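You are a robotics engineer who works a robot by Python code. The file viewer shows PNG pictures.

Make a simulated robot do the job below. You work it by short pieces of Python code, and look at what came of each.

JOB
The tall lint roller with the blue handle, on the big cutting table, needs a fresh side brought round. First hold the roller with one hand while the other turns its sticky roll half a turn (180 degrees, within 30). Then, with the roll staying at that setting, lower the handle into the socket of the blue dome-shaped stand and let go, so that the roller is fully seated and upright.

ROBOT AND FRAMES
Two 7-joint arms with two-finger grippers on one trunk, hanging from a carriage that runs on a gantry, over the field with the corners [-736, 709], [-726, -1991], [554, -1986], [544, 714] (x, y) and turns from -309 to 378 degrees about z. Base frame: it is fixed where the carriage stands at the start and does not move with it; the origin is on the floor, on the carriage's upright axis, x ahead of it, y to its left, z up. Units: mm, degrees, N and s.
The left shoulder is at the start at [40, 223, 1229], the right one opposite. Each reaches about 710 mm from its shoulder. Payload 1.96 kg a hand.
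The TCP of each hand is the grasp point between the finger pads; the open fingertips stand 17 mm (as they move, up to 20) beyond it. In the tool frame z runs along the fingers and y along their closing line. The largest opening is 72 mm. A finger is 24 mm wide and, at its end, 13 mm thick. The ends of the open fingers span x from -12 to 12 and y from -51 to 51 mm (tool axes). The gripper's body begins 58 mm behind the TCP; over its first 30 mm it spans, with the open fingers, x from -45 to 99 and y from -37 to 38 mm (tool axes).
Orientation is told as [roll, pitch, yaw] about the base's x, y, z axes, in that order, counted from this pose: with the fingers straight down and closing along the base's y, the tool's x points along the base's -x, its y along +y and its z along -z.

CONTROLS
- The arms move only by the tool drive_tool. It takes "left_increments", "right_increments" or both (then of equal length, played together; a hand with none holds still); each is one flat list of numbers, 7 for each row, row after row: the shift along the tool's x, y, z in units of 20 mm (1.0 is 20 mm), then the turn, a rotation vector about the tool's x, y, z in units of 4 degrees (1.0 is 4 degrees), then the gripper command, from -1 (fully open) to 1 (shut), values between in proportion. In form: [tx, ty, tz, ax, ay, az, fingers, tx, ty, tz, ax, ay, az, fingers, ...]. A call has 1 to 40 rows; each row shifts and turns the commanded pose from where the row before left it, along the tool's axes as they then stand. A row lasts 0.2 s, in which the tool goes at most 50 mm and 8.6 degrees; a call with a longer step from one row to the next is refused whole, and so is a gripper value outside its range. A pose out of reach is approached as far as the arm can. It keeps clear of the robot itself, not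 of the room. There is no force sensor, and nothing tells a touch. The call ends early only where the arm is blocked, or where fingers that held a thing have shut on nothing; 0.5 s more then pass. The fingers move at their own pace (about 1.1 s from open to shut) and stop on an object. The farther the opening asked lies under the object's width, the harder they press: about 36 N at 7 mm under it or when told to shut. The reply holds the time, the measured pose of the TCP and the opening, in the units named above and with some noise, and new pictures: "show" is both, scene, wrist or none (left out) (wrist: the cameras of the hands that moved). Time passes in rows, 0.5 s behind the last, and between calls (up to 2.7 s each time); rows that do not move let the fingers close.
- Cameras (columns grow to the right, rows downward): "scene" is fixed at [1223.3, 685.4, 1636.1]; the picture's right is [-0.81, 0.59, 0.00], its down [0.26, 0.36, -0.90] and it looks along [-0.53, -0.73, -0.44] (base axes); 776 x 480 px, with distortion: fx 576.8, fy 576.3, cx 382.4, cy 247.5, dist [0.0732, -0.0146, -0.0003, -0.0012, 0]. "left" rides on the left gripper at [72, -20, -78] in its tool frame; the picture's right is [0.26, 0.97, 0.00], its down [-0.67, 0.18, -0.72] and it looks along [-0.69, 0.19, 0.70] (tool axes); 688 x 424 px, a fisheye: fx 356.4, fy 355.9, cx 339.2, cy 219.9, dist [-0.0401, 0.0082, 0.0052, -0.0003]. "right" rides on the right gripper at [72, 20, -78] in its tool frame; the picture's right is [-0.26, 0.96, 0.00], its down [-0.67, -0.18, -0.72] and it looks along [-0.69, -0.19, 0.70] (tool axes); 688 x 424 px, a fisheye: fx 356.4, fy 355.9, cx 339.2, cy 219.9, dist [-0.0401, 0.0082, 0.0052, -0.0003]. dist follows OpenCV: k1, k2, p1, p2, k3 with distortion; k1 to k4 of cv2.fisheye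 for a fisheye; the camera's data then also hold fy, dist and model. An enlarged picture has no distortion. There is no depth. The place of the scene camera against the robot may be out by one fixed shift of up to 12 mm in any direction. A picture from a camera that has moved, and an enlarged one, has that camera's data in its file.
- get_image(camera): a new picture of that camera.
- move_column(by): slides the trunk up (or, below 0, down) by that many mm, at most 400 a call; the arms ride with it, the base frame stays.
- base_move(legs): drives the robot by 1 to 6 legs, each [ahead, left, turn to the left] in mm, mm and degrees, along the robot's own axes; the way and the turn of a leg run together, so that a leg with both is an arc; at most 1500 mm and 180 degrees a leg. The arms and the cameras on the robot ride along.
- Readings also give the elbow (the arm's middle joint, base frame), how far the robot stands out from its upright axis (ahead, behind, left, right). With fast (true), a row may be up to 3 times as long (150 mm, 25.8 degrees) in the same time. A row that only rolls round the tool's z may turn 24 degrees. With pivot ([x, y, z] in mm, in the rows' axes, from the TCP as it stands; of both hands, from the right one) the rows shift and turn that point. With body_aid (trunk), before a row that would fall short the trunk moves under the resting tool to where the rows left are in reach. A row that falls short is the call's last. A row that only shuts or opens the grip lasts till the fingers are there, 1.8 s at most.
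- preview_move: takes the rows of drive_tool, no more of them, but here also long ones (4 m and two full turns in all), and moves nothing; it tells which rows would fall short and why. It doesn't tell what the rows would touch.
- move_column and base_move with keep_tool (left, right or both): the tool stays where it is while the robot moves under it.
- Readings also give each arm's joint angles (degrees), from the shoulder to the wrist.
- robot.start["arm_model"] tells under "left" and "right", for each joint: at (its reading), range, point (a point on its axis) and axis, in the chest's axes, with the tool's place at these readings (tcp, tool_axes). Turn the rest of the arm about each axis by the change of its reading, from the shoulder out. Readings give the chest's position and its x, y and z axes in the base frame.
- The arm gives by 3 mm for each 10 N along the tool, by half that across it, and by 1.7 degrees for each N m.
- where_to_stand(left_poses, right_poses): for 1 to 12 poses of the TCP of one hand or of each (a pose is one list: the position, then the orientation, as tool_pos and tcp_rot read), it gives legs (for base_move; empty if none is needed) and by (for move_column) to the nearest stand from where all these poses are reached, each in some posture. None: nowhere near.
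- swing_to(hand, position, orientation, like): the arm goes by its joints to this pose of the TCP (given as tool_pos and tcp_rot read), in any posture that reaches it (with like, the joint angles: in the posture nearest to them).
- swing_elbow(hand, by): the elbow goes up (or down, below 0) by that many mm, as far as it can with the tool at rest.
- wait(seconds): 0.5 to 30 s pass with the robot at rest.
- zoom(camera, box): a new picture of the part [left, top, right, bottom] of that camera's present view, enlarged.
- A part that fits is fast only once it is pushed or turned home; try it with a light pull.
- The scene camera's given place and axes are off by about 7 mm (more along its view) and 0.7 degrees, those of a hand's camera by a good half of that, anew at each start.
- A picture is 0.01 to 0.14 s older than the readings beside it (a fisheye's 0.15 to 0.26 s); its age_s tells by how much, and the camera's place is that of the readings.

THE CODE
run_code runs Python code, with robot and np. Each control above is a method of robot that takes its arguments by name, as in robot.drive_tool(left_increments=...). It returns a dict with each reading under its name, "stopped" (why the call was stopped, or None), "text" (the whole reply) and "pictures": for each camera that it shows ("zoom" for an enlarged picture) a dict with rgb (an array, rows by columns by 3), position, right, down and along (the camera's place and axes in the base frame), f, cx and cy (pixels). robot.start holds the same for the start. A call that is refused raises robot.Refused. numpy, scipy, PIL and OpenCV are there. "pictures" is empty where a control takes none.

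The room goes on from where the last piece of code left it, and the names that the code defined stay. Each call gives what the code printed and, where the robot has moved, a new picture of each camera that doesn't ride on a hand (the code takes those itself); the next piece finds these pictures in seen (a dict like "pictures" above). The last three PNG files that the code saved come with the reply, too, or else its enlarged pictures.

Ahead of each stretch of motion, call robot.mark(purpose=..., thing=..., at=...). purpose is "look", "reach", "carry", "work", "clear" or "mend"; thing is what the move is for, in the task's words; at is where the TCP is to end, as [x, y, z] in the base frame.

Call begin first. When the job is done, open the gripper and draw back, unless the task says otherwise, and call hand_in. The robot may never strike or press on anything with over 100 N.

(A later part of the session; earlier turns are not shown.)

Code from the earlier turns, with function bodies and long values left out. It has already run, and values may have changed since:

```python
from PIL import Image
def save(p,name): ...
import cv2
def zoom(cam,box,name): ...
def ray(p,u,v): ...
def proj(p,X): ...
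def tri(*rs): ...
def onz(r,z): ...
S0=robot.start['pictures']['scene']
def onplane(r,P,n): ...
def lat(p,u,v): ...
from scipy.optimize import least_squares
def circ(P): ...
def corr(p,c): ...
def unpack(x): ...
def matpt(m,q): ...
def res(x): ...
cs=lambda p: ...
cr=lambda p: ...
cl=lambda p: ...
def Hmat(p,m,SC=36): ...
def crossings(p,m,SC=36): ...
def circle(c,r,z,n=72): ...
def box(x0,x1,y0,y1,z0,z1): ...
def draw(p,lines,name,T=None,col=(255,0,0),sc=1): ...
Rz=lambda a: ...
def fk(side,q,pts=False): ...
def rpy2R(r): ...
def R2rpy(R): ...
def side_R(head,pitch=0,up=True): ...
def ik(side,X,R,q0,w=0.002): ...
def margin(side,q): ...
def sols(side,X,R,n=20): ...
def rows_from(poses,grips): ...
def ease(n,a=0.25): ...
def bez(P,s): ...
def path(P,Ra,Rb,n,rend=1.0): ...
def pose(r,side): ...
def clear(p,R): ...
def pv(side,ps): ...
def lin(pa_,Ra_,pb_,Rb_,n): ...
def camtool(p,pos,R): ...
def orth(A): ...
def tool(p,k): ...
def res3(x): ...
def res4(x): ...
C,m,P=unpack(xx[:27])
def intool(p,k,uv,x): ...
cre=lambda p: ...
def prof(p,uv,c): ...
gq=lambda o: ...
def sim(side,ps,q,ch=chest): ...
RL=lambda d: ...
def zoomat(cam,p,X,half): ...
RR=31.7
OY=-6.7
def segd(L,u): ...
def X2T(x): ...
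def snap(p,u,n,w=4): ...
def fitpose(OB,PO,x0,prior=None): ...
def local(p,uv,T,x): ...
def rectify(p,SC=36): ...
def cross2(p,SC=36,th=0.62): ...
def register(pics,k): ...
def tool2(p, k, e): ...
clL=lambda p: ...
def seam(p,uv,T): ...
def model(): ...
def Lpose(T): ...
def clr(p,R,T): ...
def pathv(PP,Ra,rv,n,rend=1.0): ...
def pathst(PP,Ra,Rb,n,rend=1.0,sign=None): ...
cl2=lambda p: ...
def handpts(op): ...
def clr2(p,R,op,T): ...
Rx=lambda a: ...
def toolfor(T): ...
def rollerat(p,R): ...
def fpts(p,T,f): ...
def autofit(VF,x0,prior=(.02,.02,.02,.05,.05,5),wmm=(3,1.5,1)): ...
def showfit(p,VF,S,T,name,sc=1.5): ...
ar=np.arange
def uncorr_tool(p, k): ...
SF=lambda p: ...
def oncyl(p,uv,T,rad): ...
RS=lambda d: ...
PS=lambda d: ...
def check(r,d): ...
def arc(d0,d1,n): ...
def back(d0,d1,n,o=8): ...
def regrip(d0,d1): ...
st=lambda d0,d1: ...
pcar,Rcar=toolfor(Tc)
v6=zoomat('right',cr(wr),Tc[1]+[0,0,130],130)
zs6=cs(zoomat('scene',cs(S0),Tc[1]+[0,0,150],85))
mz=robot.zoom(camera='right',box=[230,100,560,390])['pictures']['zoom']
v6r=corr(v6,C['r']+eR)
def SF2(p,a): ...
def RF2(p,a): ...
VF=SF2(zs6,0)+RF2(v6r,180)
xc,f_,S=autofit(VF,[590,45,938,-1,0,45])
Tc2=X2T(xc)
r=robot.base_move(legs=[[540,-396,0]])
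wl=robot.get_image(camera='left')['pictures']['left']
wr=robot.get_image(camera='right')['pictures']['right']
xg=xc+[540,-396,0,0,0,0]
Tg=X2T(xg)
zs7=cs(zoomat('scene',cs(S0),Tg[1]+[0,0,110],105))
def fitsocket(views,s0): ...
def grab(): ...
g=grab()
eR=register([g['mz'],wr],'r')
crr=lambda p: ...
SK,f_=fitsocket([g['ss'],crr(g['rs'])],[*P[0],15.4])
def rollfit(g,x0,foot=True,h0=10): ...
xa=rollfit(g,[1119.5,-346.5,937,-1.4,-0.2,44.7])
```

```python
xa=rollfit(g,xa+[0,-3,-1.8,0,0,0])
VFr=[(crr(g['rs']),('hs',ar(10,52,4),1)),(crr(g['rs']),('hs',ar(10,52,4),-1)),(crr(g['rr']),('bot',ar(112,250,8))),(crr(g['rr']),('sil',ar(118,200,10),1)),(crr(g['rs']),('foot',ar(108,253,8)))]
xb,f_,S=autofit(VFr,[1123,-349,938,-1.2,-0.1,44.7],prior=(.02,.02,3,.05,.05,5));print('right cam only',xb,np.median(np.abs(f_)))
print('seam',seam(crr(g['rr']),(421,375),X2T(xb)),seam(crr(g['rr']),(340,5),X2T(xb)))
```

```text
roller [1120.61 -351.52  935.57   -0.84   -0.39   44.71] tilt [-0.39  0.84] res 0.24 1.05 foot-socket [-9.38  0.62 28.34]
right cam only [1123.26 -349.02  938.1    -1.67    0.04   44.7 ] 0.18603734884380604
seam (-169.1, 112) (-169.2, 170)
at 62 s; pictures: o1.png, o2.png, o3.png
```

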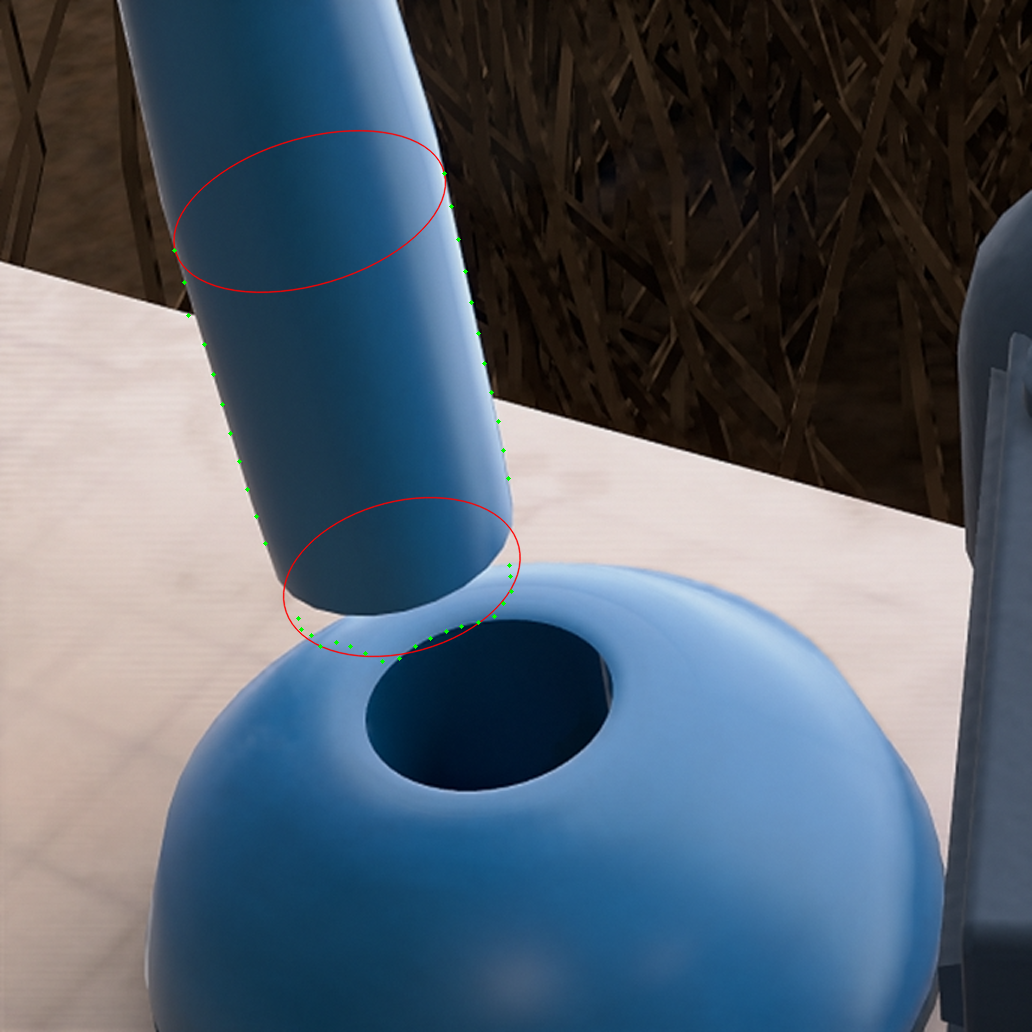

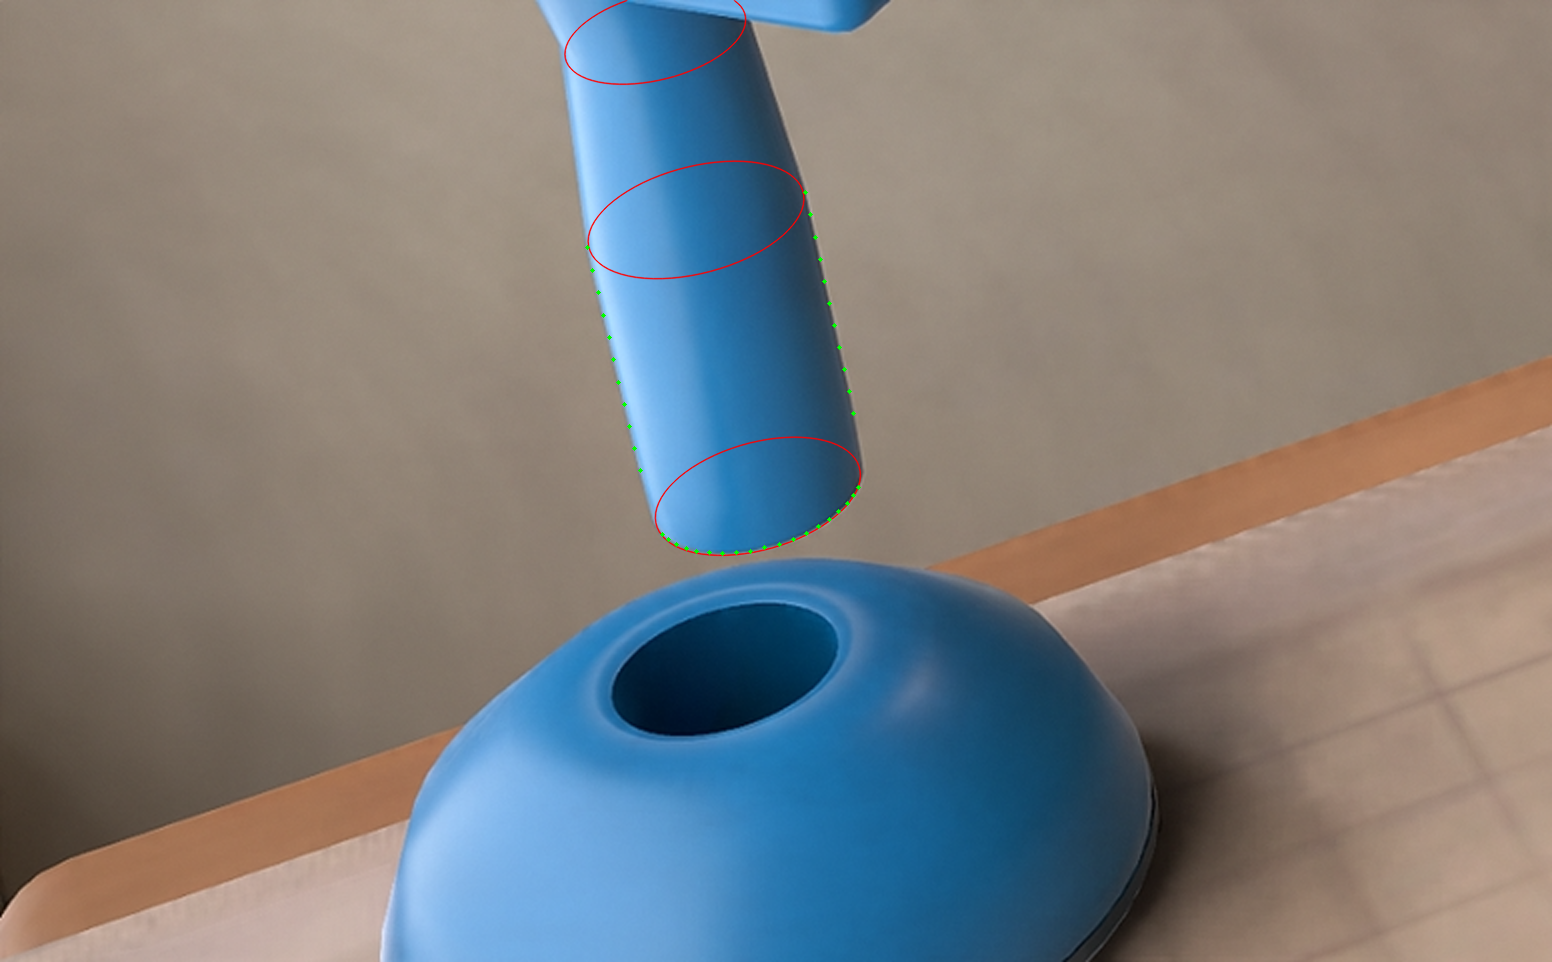

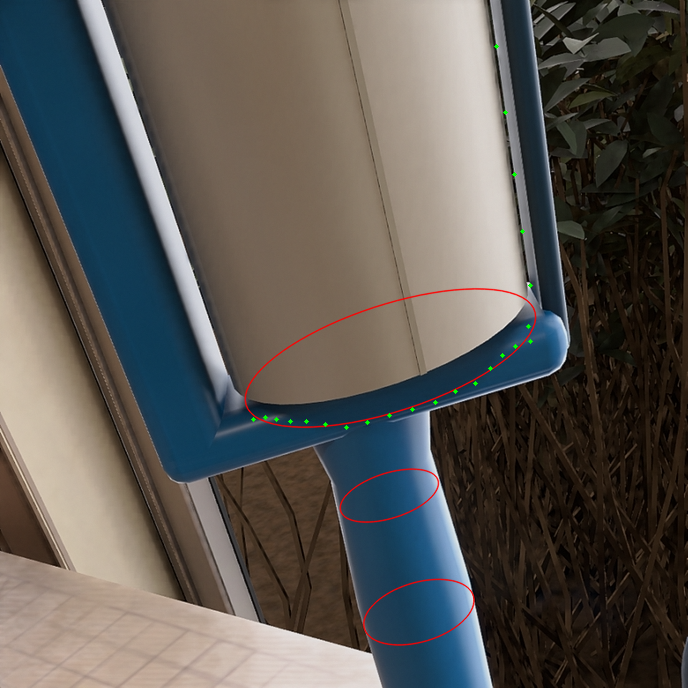

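```python
def move_roller(x,Tto,n,r,via=None):
    # rows that take the held roller from its measured pose x to Tto
    p_,R_=pose(r,'left');T=X2T(x);rel=(T[0].T@R_,T[0].T@(p_-T[1]))
    PP=[T[1]]+([via] if via is not None else [])+[Tto[1]]
    return [(t+R@rel[1],R@rel[0]) for t,R in path(PP,T[0],Tto[0],n)]
xe=np.array([1120.8,-348.6,937.7,-1.35,-0.2,44.7])
ps=move_roller(xe,(Rz(44.7),SK[:3]+[0,0,8]),6,r,via=SK[:3]+[0,0,24])
robot.mark(purpose='carry',thing='lint roller handle into the stand socket',at=(ps[-1][0]-[0,0,50]).tolist())
r=robot.drive_tool(left_increments=rows_from(ps,[1]*6));print(r['text'],r['stopped'])
wr=robot.get_image(camera='right')['pictures']['right']
g=grab();eR=register([g['mz'],wr],'r');print(tool2(wr,'r',eR)[0],tool(wr,'r')[0])
def sockpts(p,s,a):
    a=np.radians(a);W=np.c_[s[0]+s[3]*np.cos(a),s[1]+s[3]*np.sin(a),0*a+s[2]];return W
xa=rollfit(g,[*(SK[:3]+[0,0,8]),0,0,44.7])
for nm,p,sc in (('o1.png',crr(g['rs']),1.5),('o2.png',g['ss'],2)):
    T=X2T(xa);draw(p,[circle(SK[:2],SK[3],SK[2]),circle((0,0),13.9,0.3)@T[0].T+T[1],circle((0,0),14.3,50)@T[0].T+T[1]],nm,sc=sc)
```

```text
clock: 63.8
left_tool_pos: [1095.0, -314.1, 1120.7]
left_tcp_rot: [-119.9, 89.3, 14.7]
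left_opening: 31.9
left_joint angles: [100.0, 33.3, 43.0, 86.0, -39.8, 8.0, 100.4]
left_elbow: [797.8, -42.7, 1245.8]
right_tool_pos: [992.5, -456.7, 1059.7]
right_tcp_rot: [112.1, 89.6, -25.9]
right_opening: 72.1
right_joint angles: [95.9, 31.8, 29.4, 107.9, -62.0, 25.0, 78.5]
right_elbow: [798.5, -741.7, 1227.8]
left joints allow a turn about the tool's z of: [330.0, -120.0]
trunk travel left (down, up): [-631.0, 209.0]
robot x, y, heading: [529.7, -390.8, -0.3]
stands out: [601.0, 94.0, 425.0, 421.0]
chest position: [529.1, -390.3, 1227.5]
chest axes: [[1.0, -0.0046, -0.0001], [0.0046, 1.0, 0.0], [0.0001, 0.0, 1.0]] None
reg r [69, 43] [ 1.27 -1.59  1.62  0.1  -0.18  0.12] med 0.15468860704352494
[ 994.44 -456.24 1060.  ] [ 992.04 -457.15 1060.16]
roller [1131.28 -350.95  916.73    0.     -0.32   44.7 ] tilt [-0.32 -0.  ] res 0.18 0.63 foot-socket [1.3  1.19 9.5 ]
at 64 s; pictures: scene, o3.png, o1.png, o2.png
```

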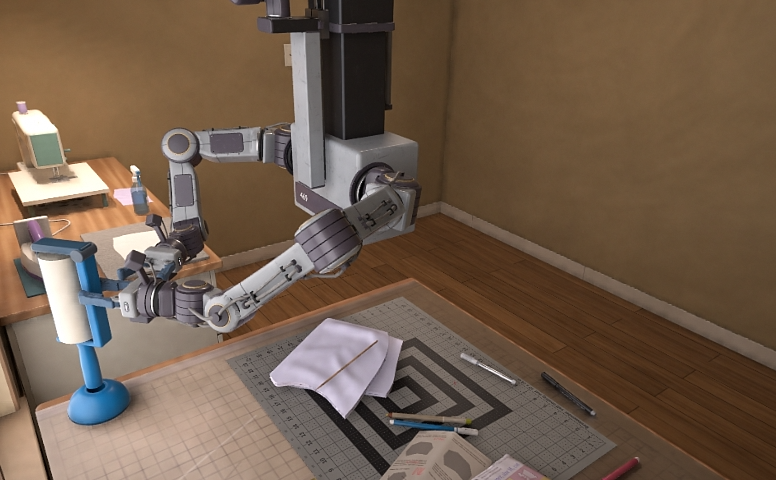

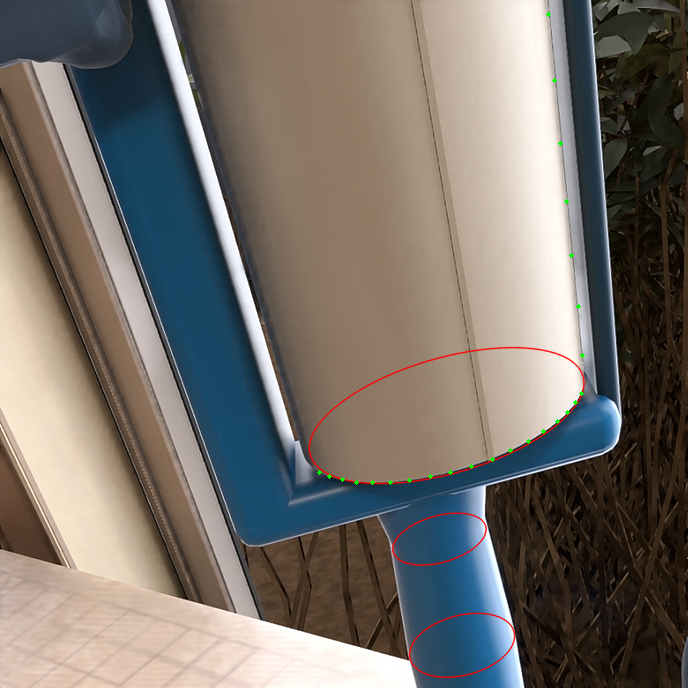

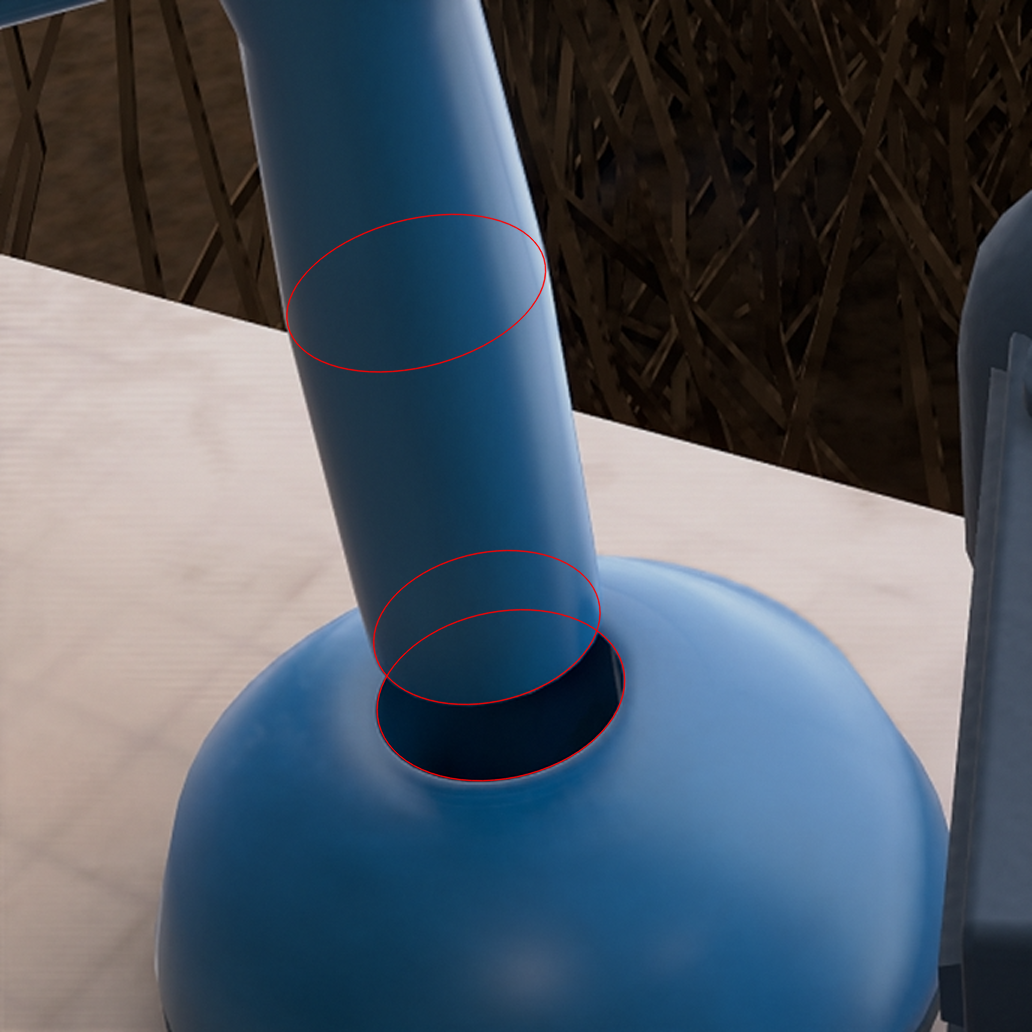

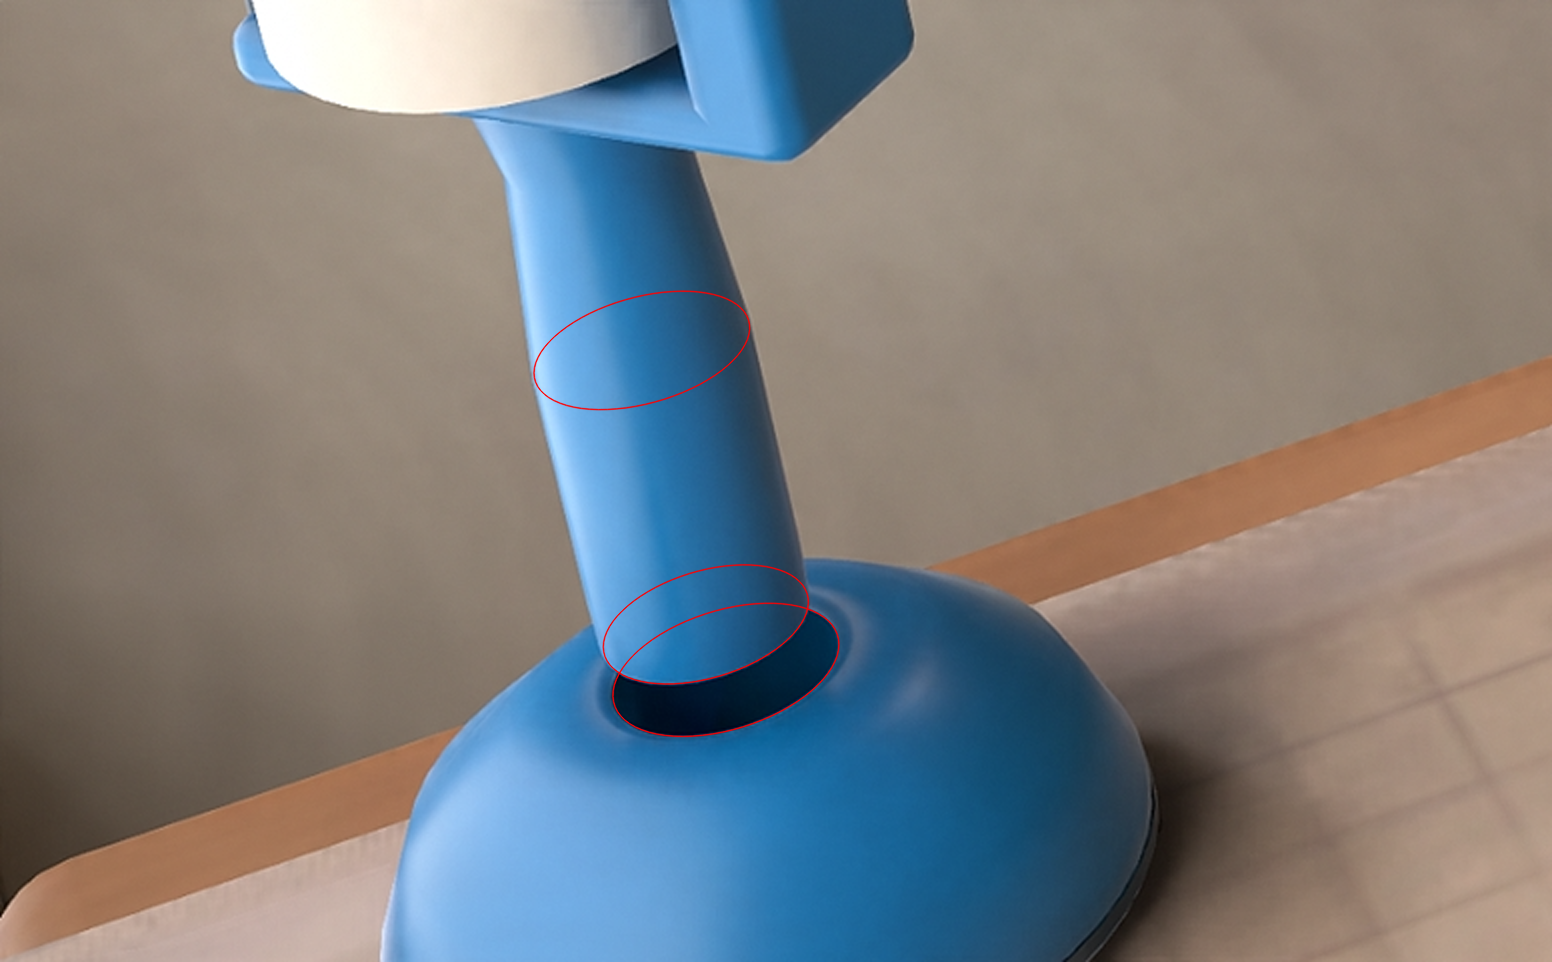

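```python
ps=move_roller(xa-[0.1,0.2,0,0,-0.15,0],(Rz(44.7),SK[:3]+[0,0,-12]),7,r,via=SK[:3]+[-0.3,-0.3,6])
robot.mark(purpose='carry',thing='lint roller handle into the stand socket',at=(ps[-1][0]-[0,0,28]).tolist())
r=robot.drive_tool(left_increments=rows_from(ps,[1]*7));print(r['text'],r['stopped'],ps[-1][0])
g=grab()
xa=rollfit(g,[*(SK[:3]+[0,0,-12]),0,0,44.7],foot=False,h0=22)
def showsock(g,x):
  for nm,p,sc in (('o1.png',crr(g['rs']),1.5),('o2.png',g['ss'],2)):
    T=X2T(x);draw(p,[circle(SK[:2],SK[3],SK[2]),circle((0,0),11.8,82)@T[0].T+T[1],circle((0,OY),RR,112.5)@T[0].T+T[1]],nm,sc=sc)
showsock(g,xa)
```

```text
clock: 65.5
left_tool_pos: [1093.3, -316.5, 1100.9]
left_tcp_rot: [-72.7, 89.4, 61.7]
left_opening: 31.9
left_joint angles: [96.8, 32.0, 42.8, 84.0, -41.4, 8.1, 99.4]
left_elbow: [803.7, -46.4, 1236.7]
right_tool_pos: [992.5, -456.7, 1059.8]
right_tcp_rot: [111.7, 89.7, -26.2]
right_opening: 72.1
right_joint angles: [95.9, 31.8, 29.3, 107.9, -62.0, 25.0, 78.5]
right_elbow: [798.5, -741.7, 1227.8]
left joints allow a turn about the tool's z of: [330.0, -120.0]
trunk travel left (down, up): [-631.0, 209.0]
robot x, y, heading: [529.7, -390.8, -0.3]
stands out: [600.0, 94.0, 420.0, 421.0]
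chest position: [529.2, -390.4, 1227.5]
chest axes: [[1.0, -0.0046, -0.0001], [0.0046, 1.0, 0.0], [0.0001, 0.0, 1.0]] None [1094.39 -315.08 1099.3 ]
roller [1129.04 -351.79  895.97    0.21    0.14   44.7 ] tilt [ 0.14 -0.21] res 0.14 0.63 foot-socket [ -0.94   0.36 -11.27]
at 66 s; pictures: scene, o3.png, o1.png, o2.png
```

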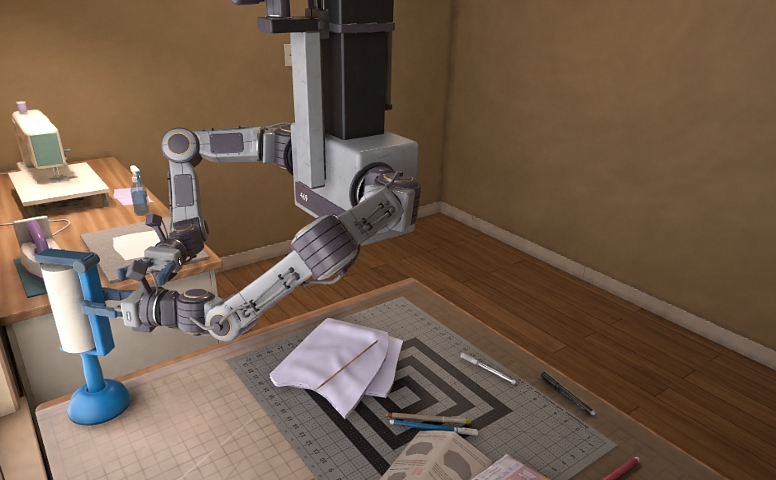

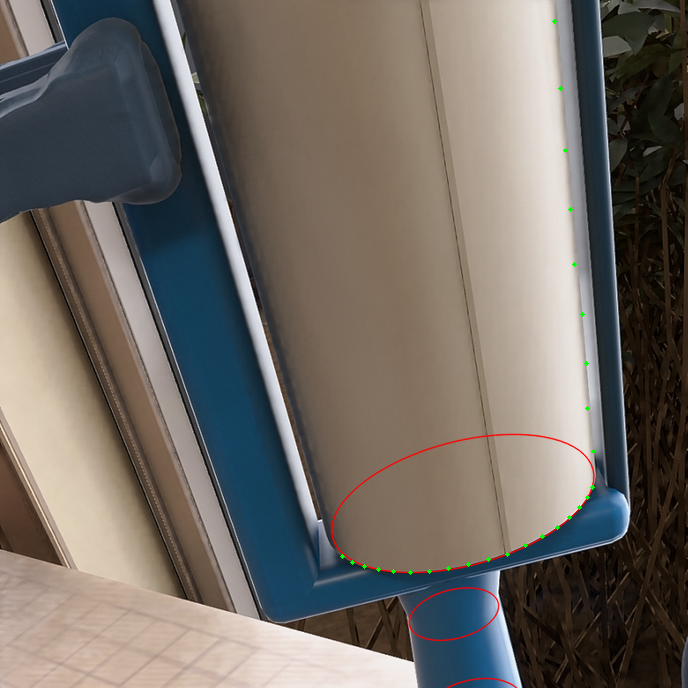

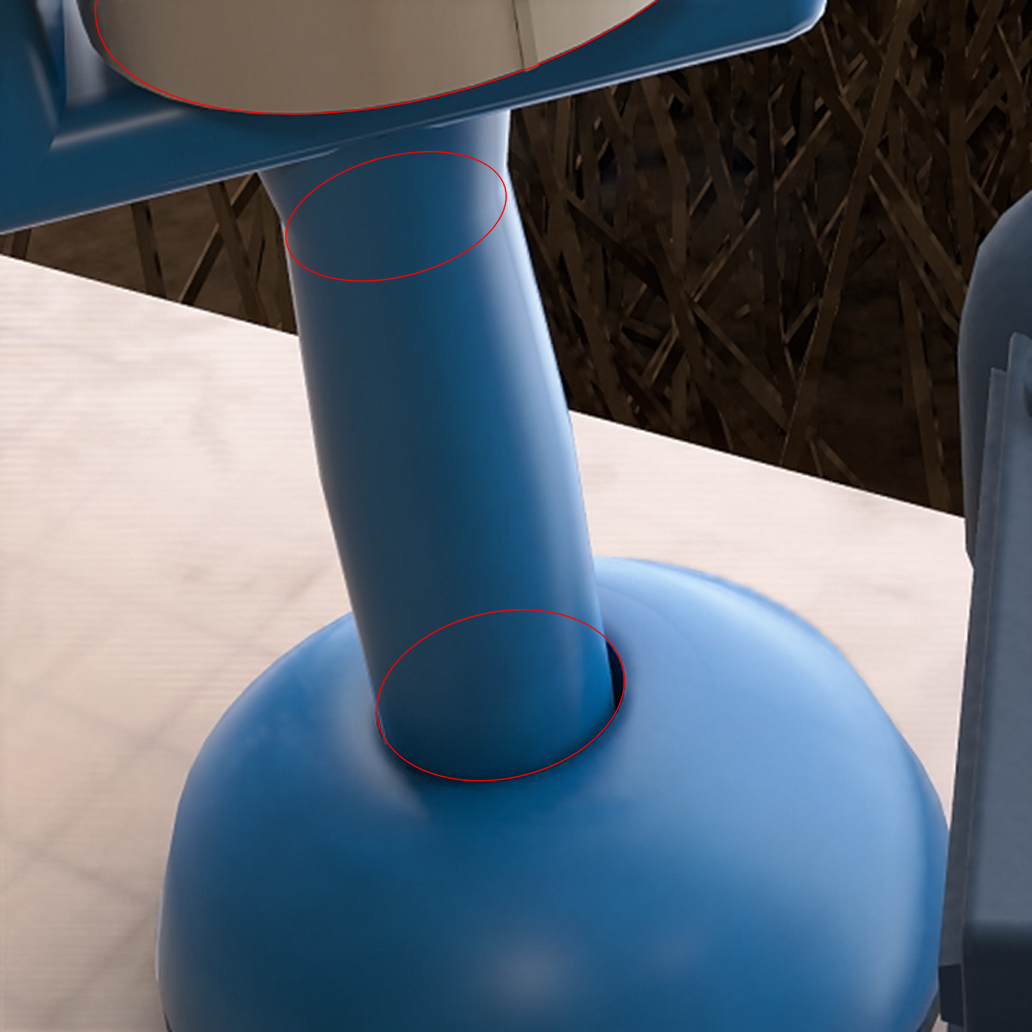

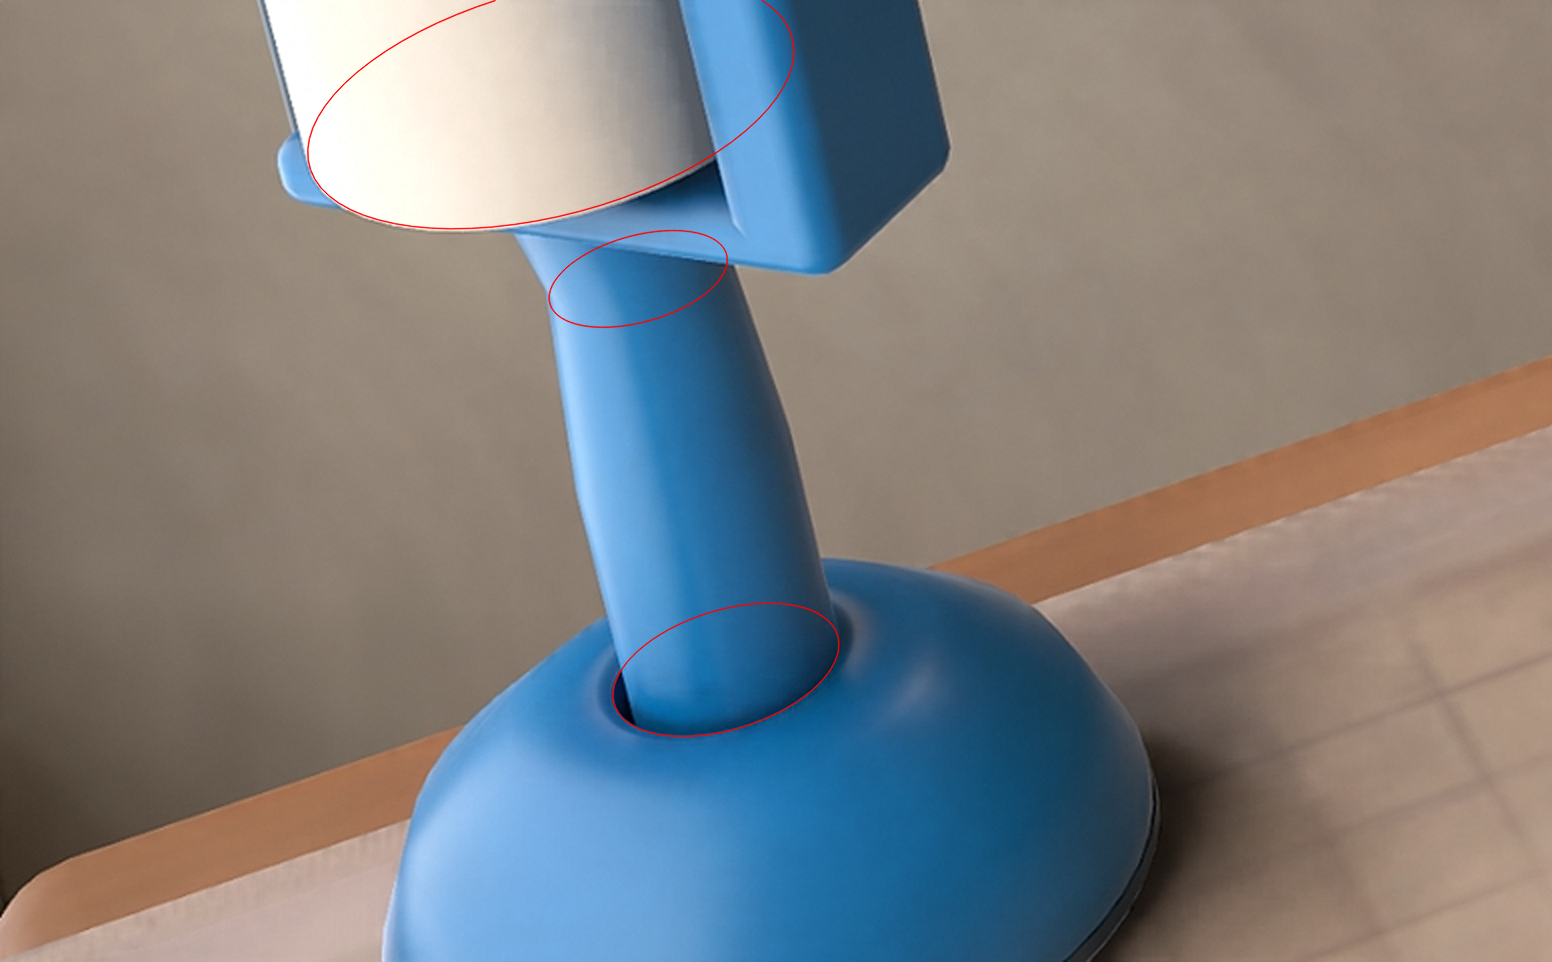

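```python
p_,R_=pose(r,'left');zprev=p_[2]
ps=[(p_+np.array([0.7,-0.2,0])*min(1,d/8)-[0,0,d],R_) for d in (0,2.5,7.5,13,18.5,23,26,28.3,30,31)]
robot.mark(purpose='carry',thing='lint roller handle into the stand socket',at=ps[-1][0].tolist())
r=robot.drive_tool(left_increments=rows_from(ps,[1]*9));print(r['text'],r['stopped'],ps[-1][0])
g=grab()
for d in (-38,-42): xa=rollfit(g,[*(SK[:3]+[0,0,d]),0,0,44.7],foot=False,h0=47)
showsock(g,xa)
```

```text
clock: 67.6
left_tool_pos: [1096.0, -315.9, 1069.8]
left_tcp_rot: [-83.1, 89.4, 51.3]
left_opening: 31.9
left_joint angles: [91.2, 30.1, 42.9, 79.2, -44.7, 7.1, 98.4]
left_elbow: [806.9, -51.6, 1207.8]
right_tool_pos: [993.4, -457.2, 1058.0]
right_tcp_rot: [115.2, 89.7, -22.8]
right_opening: 72.1
right_joint angles: [95.9, 31.8, 29.3, 107.9, -62.0, 25.0, 78.5]
right_elbow: [798.5, -741.7, 1227.8]
left joints allow a turn about the tool's z of: [330.0, -130.0]
trunk travel left (down, up): [-631.0, 209.0]
robot x, y, heading: [529.7, -390.8, -0.3]
stands out: [601.0, 94.0, 412.0, 420.0]
chest position: [528.7, -390.4, 1228.9]
chest axes: [[1.0, -0.0046, 0.0001], [0.0046, 1.0, 0.0002], [-0.0001, -0.0002, 1.0]] None [1094.  -316.7 1069.9]
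roller [1129.64 -352.78  864.67    0.56    0.07   44.7 ] tilt [ 0.07 -0.56] res 0.16 0.64 foot-socket [ -0.34  -0.63 -42.56]
roller [1129.65 -352.76  864.66    0.56    0.07   44.7 ] tilt [ 0.07 -0.56] res 0.16 0.62 foot-socket [ -0.33  -0.62 -42.57]
at 68 s; pictures: scene, o3.png, o1.png, o2.png
```

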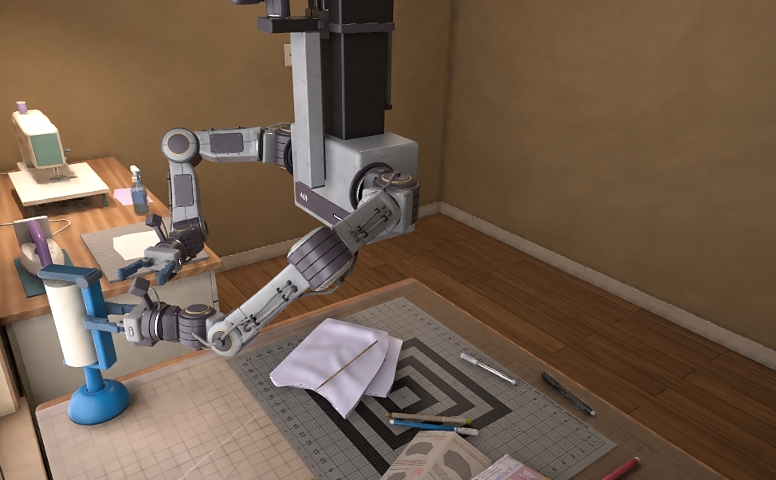

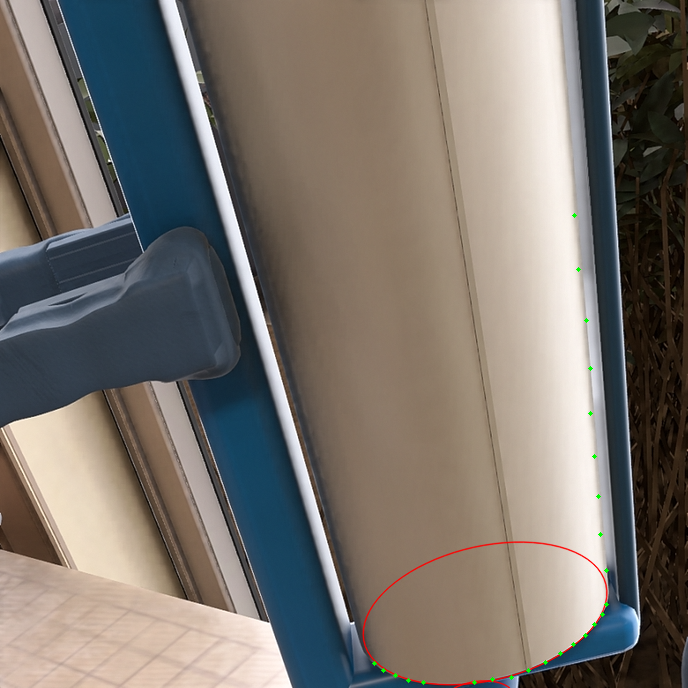

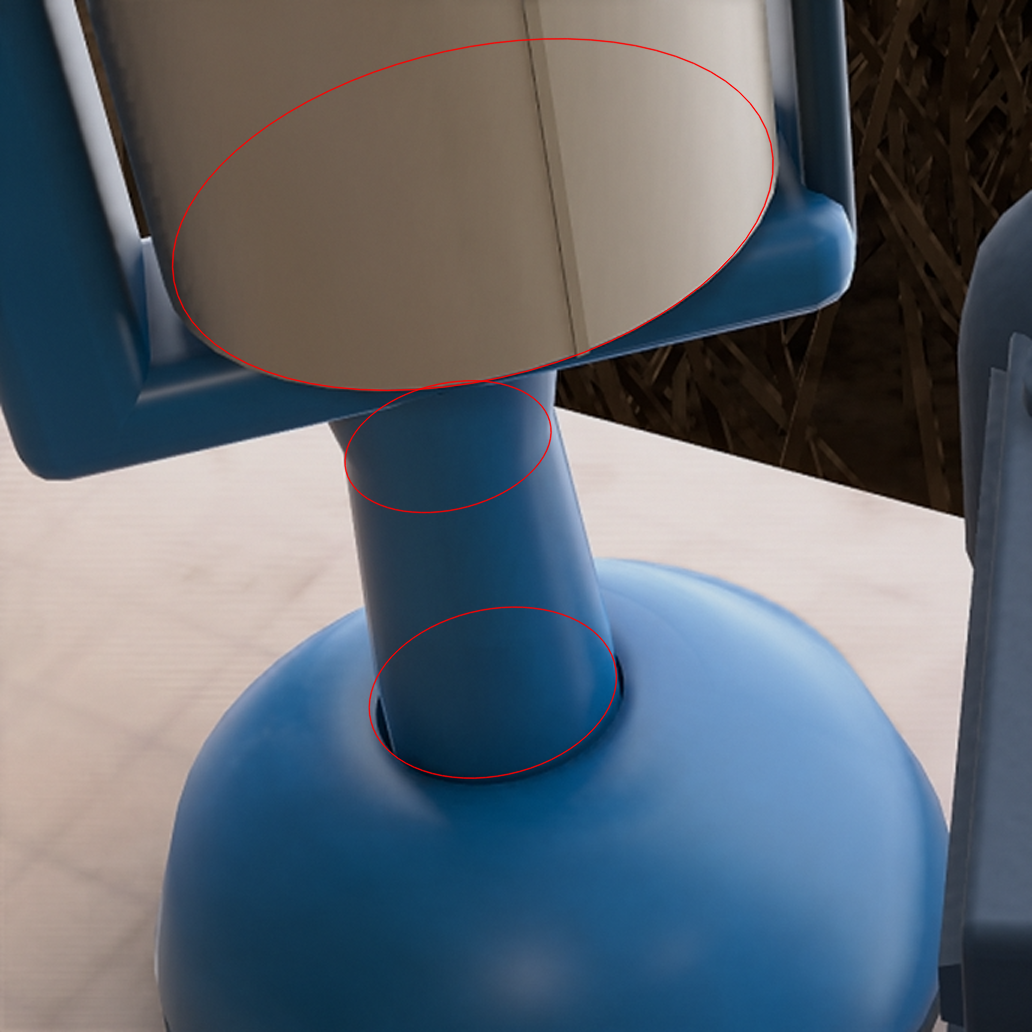

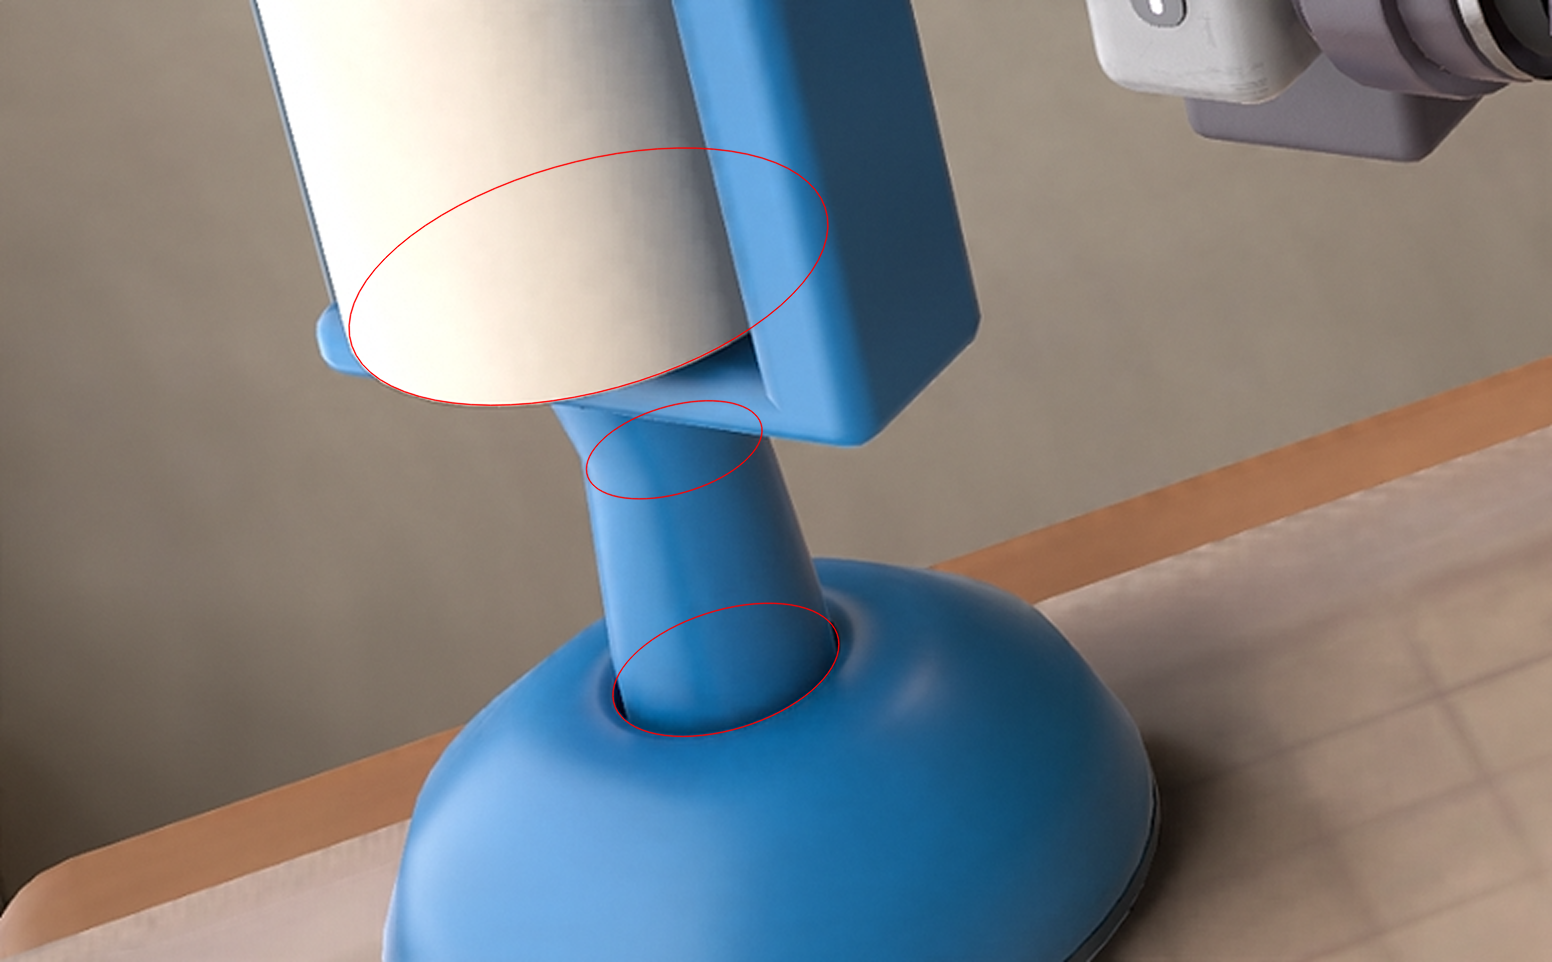

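```python
g_prev=g;gl0=robot.zoom(camera='left',box=[240,300,340,380])['pictures']['zoom']
p_,R_=pose(r,'left')
ps=[(p_-[0,0,d],R_) for d in (0,1.2,2.3,3.2)]
robot.mark(purpose='work',thing='lint roller handle into the stand socket',at=ps[-1][0].tolist())
r=robot.drive_tool(left_increments=rows_from(ps,[1]*3));print(r['left_tool_pos'],r['left_tcp_rot'],r['left_opening'],r['stopped'],ps[-1][0])
g=grab();gl1=robot.zoom(camera='left',box=[240,300,340,380])['pictures']['zoom']
xa=rollfit(g,xa-[0,0,1,0,0,0],foot=False,h0=47)
def shift(a,b,bx):
    A=cv2.cvtColor(a['rgb'],cv2.COLOR_RGB2GRAY);B=cv2.cvtColor(b['rgb'],cv2.COLOR_RGB2GRAY);x0,y0,x1,y1=bx
    up=lambda I:cv2.resize(I,None,fx=4,fy=4,interpolation=cv2.INTER_CUBIC)
    s=cv2.matchTemplate(up(B[y0-25:y1+25,x0-25:x1+25]),up(A[y0:y1,x0:x1]),cv2.TM_CCOEFF_NORMED);j,i=np.unravel_index(s.argmax(),s.shape);return i/4-25,j/4-25
print('scene px shift frame',shift(g_prev['ss'],g['ss'],(150,130,510,240)),'stand',shift(g_prev['ss'],g['ss'],(190,380,600,450)),'px per mm',proj(g['ss'],[1130,-352,969])-proj(g['ss'],[1130,-352,970]))
print('right px shift frame',shift(g_prev['rs'],g['rs'],(60,180,580,310)),'stand',shift(g_prev['rs'],g['rs'],(100,450,600,650)))
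Image.fromarray(np.hstack([gl0['rgb'],gl1['rgb']])).save('o3.png');showsock(g,xa)
```

```text
[1095.5, -315.7, 1069.6] [-133.2, 89.6, 1.3] 31.9 None [1096.  -315.9 1066.6]
roller [1129.88 -352.77  864.53    0.54    0.12   44.7 ] tilt [ 0.12 -0.54] res 0.16 0.85 foot-socket [ -0.1   -0.62 -42.7 ]
scene px shift frame (-1.5, 0.75) stand (0.0, 0.0) px per mm [[0.68 2.81]]
right px shift frame (0.0, 1.0) stand (0.5, 1.0)
at 68 s; pictures: scene, o3.png, o1.png, o2.png
```

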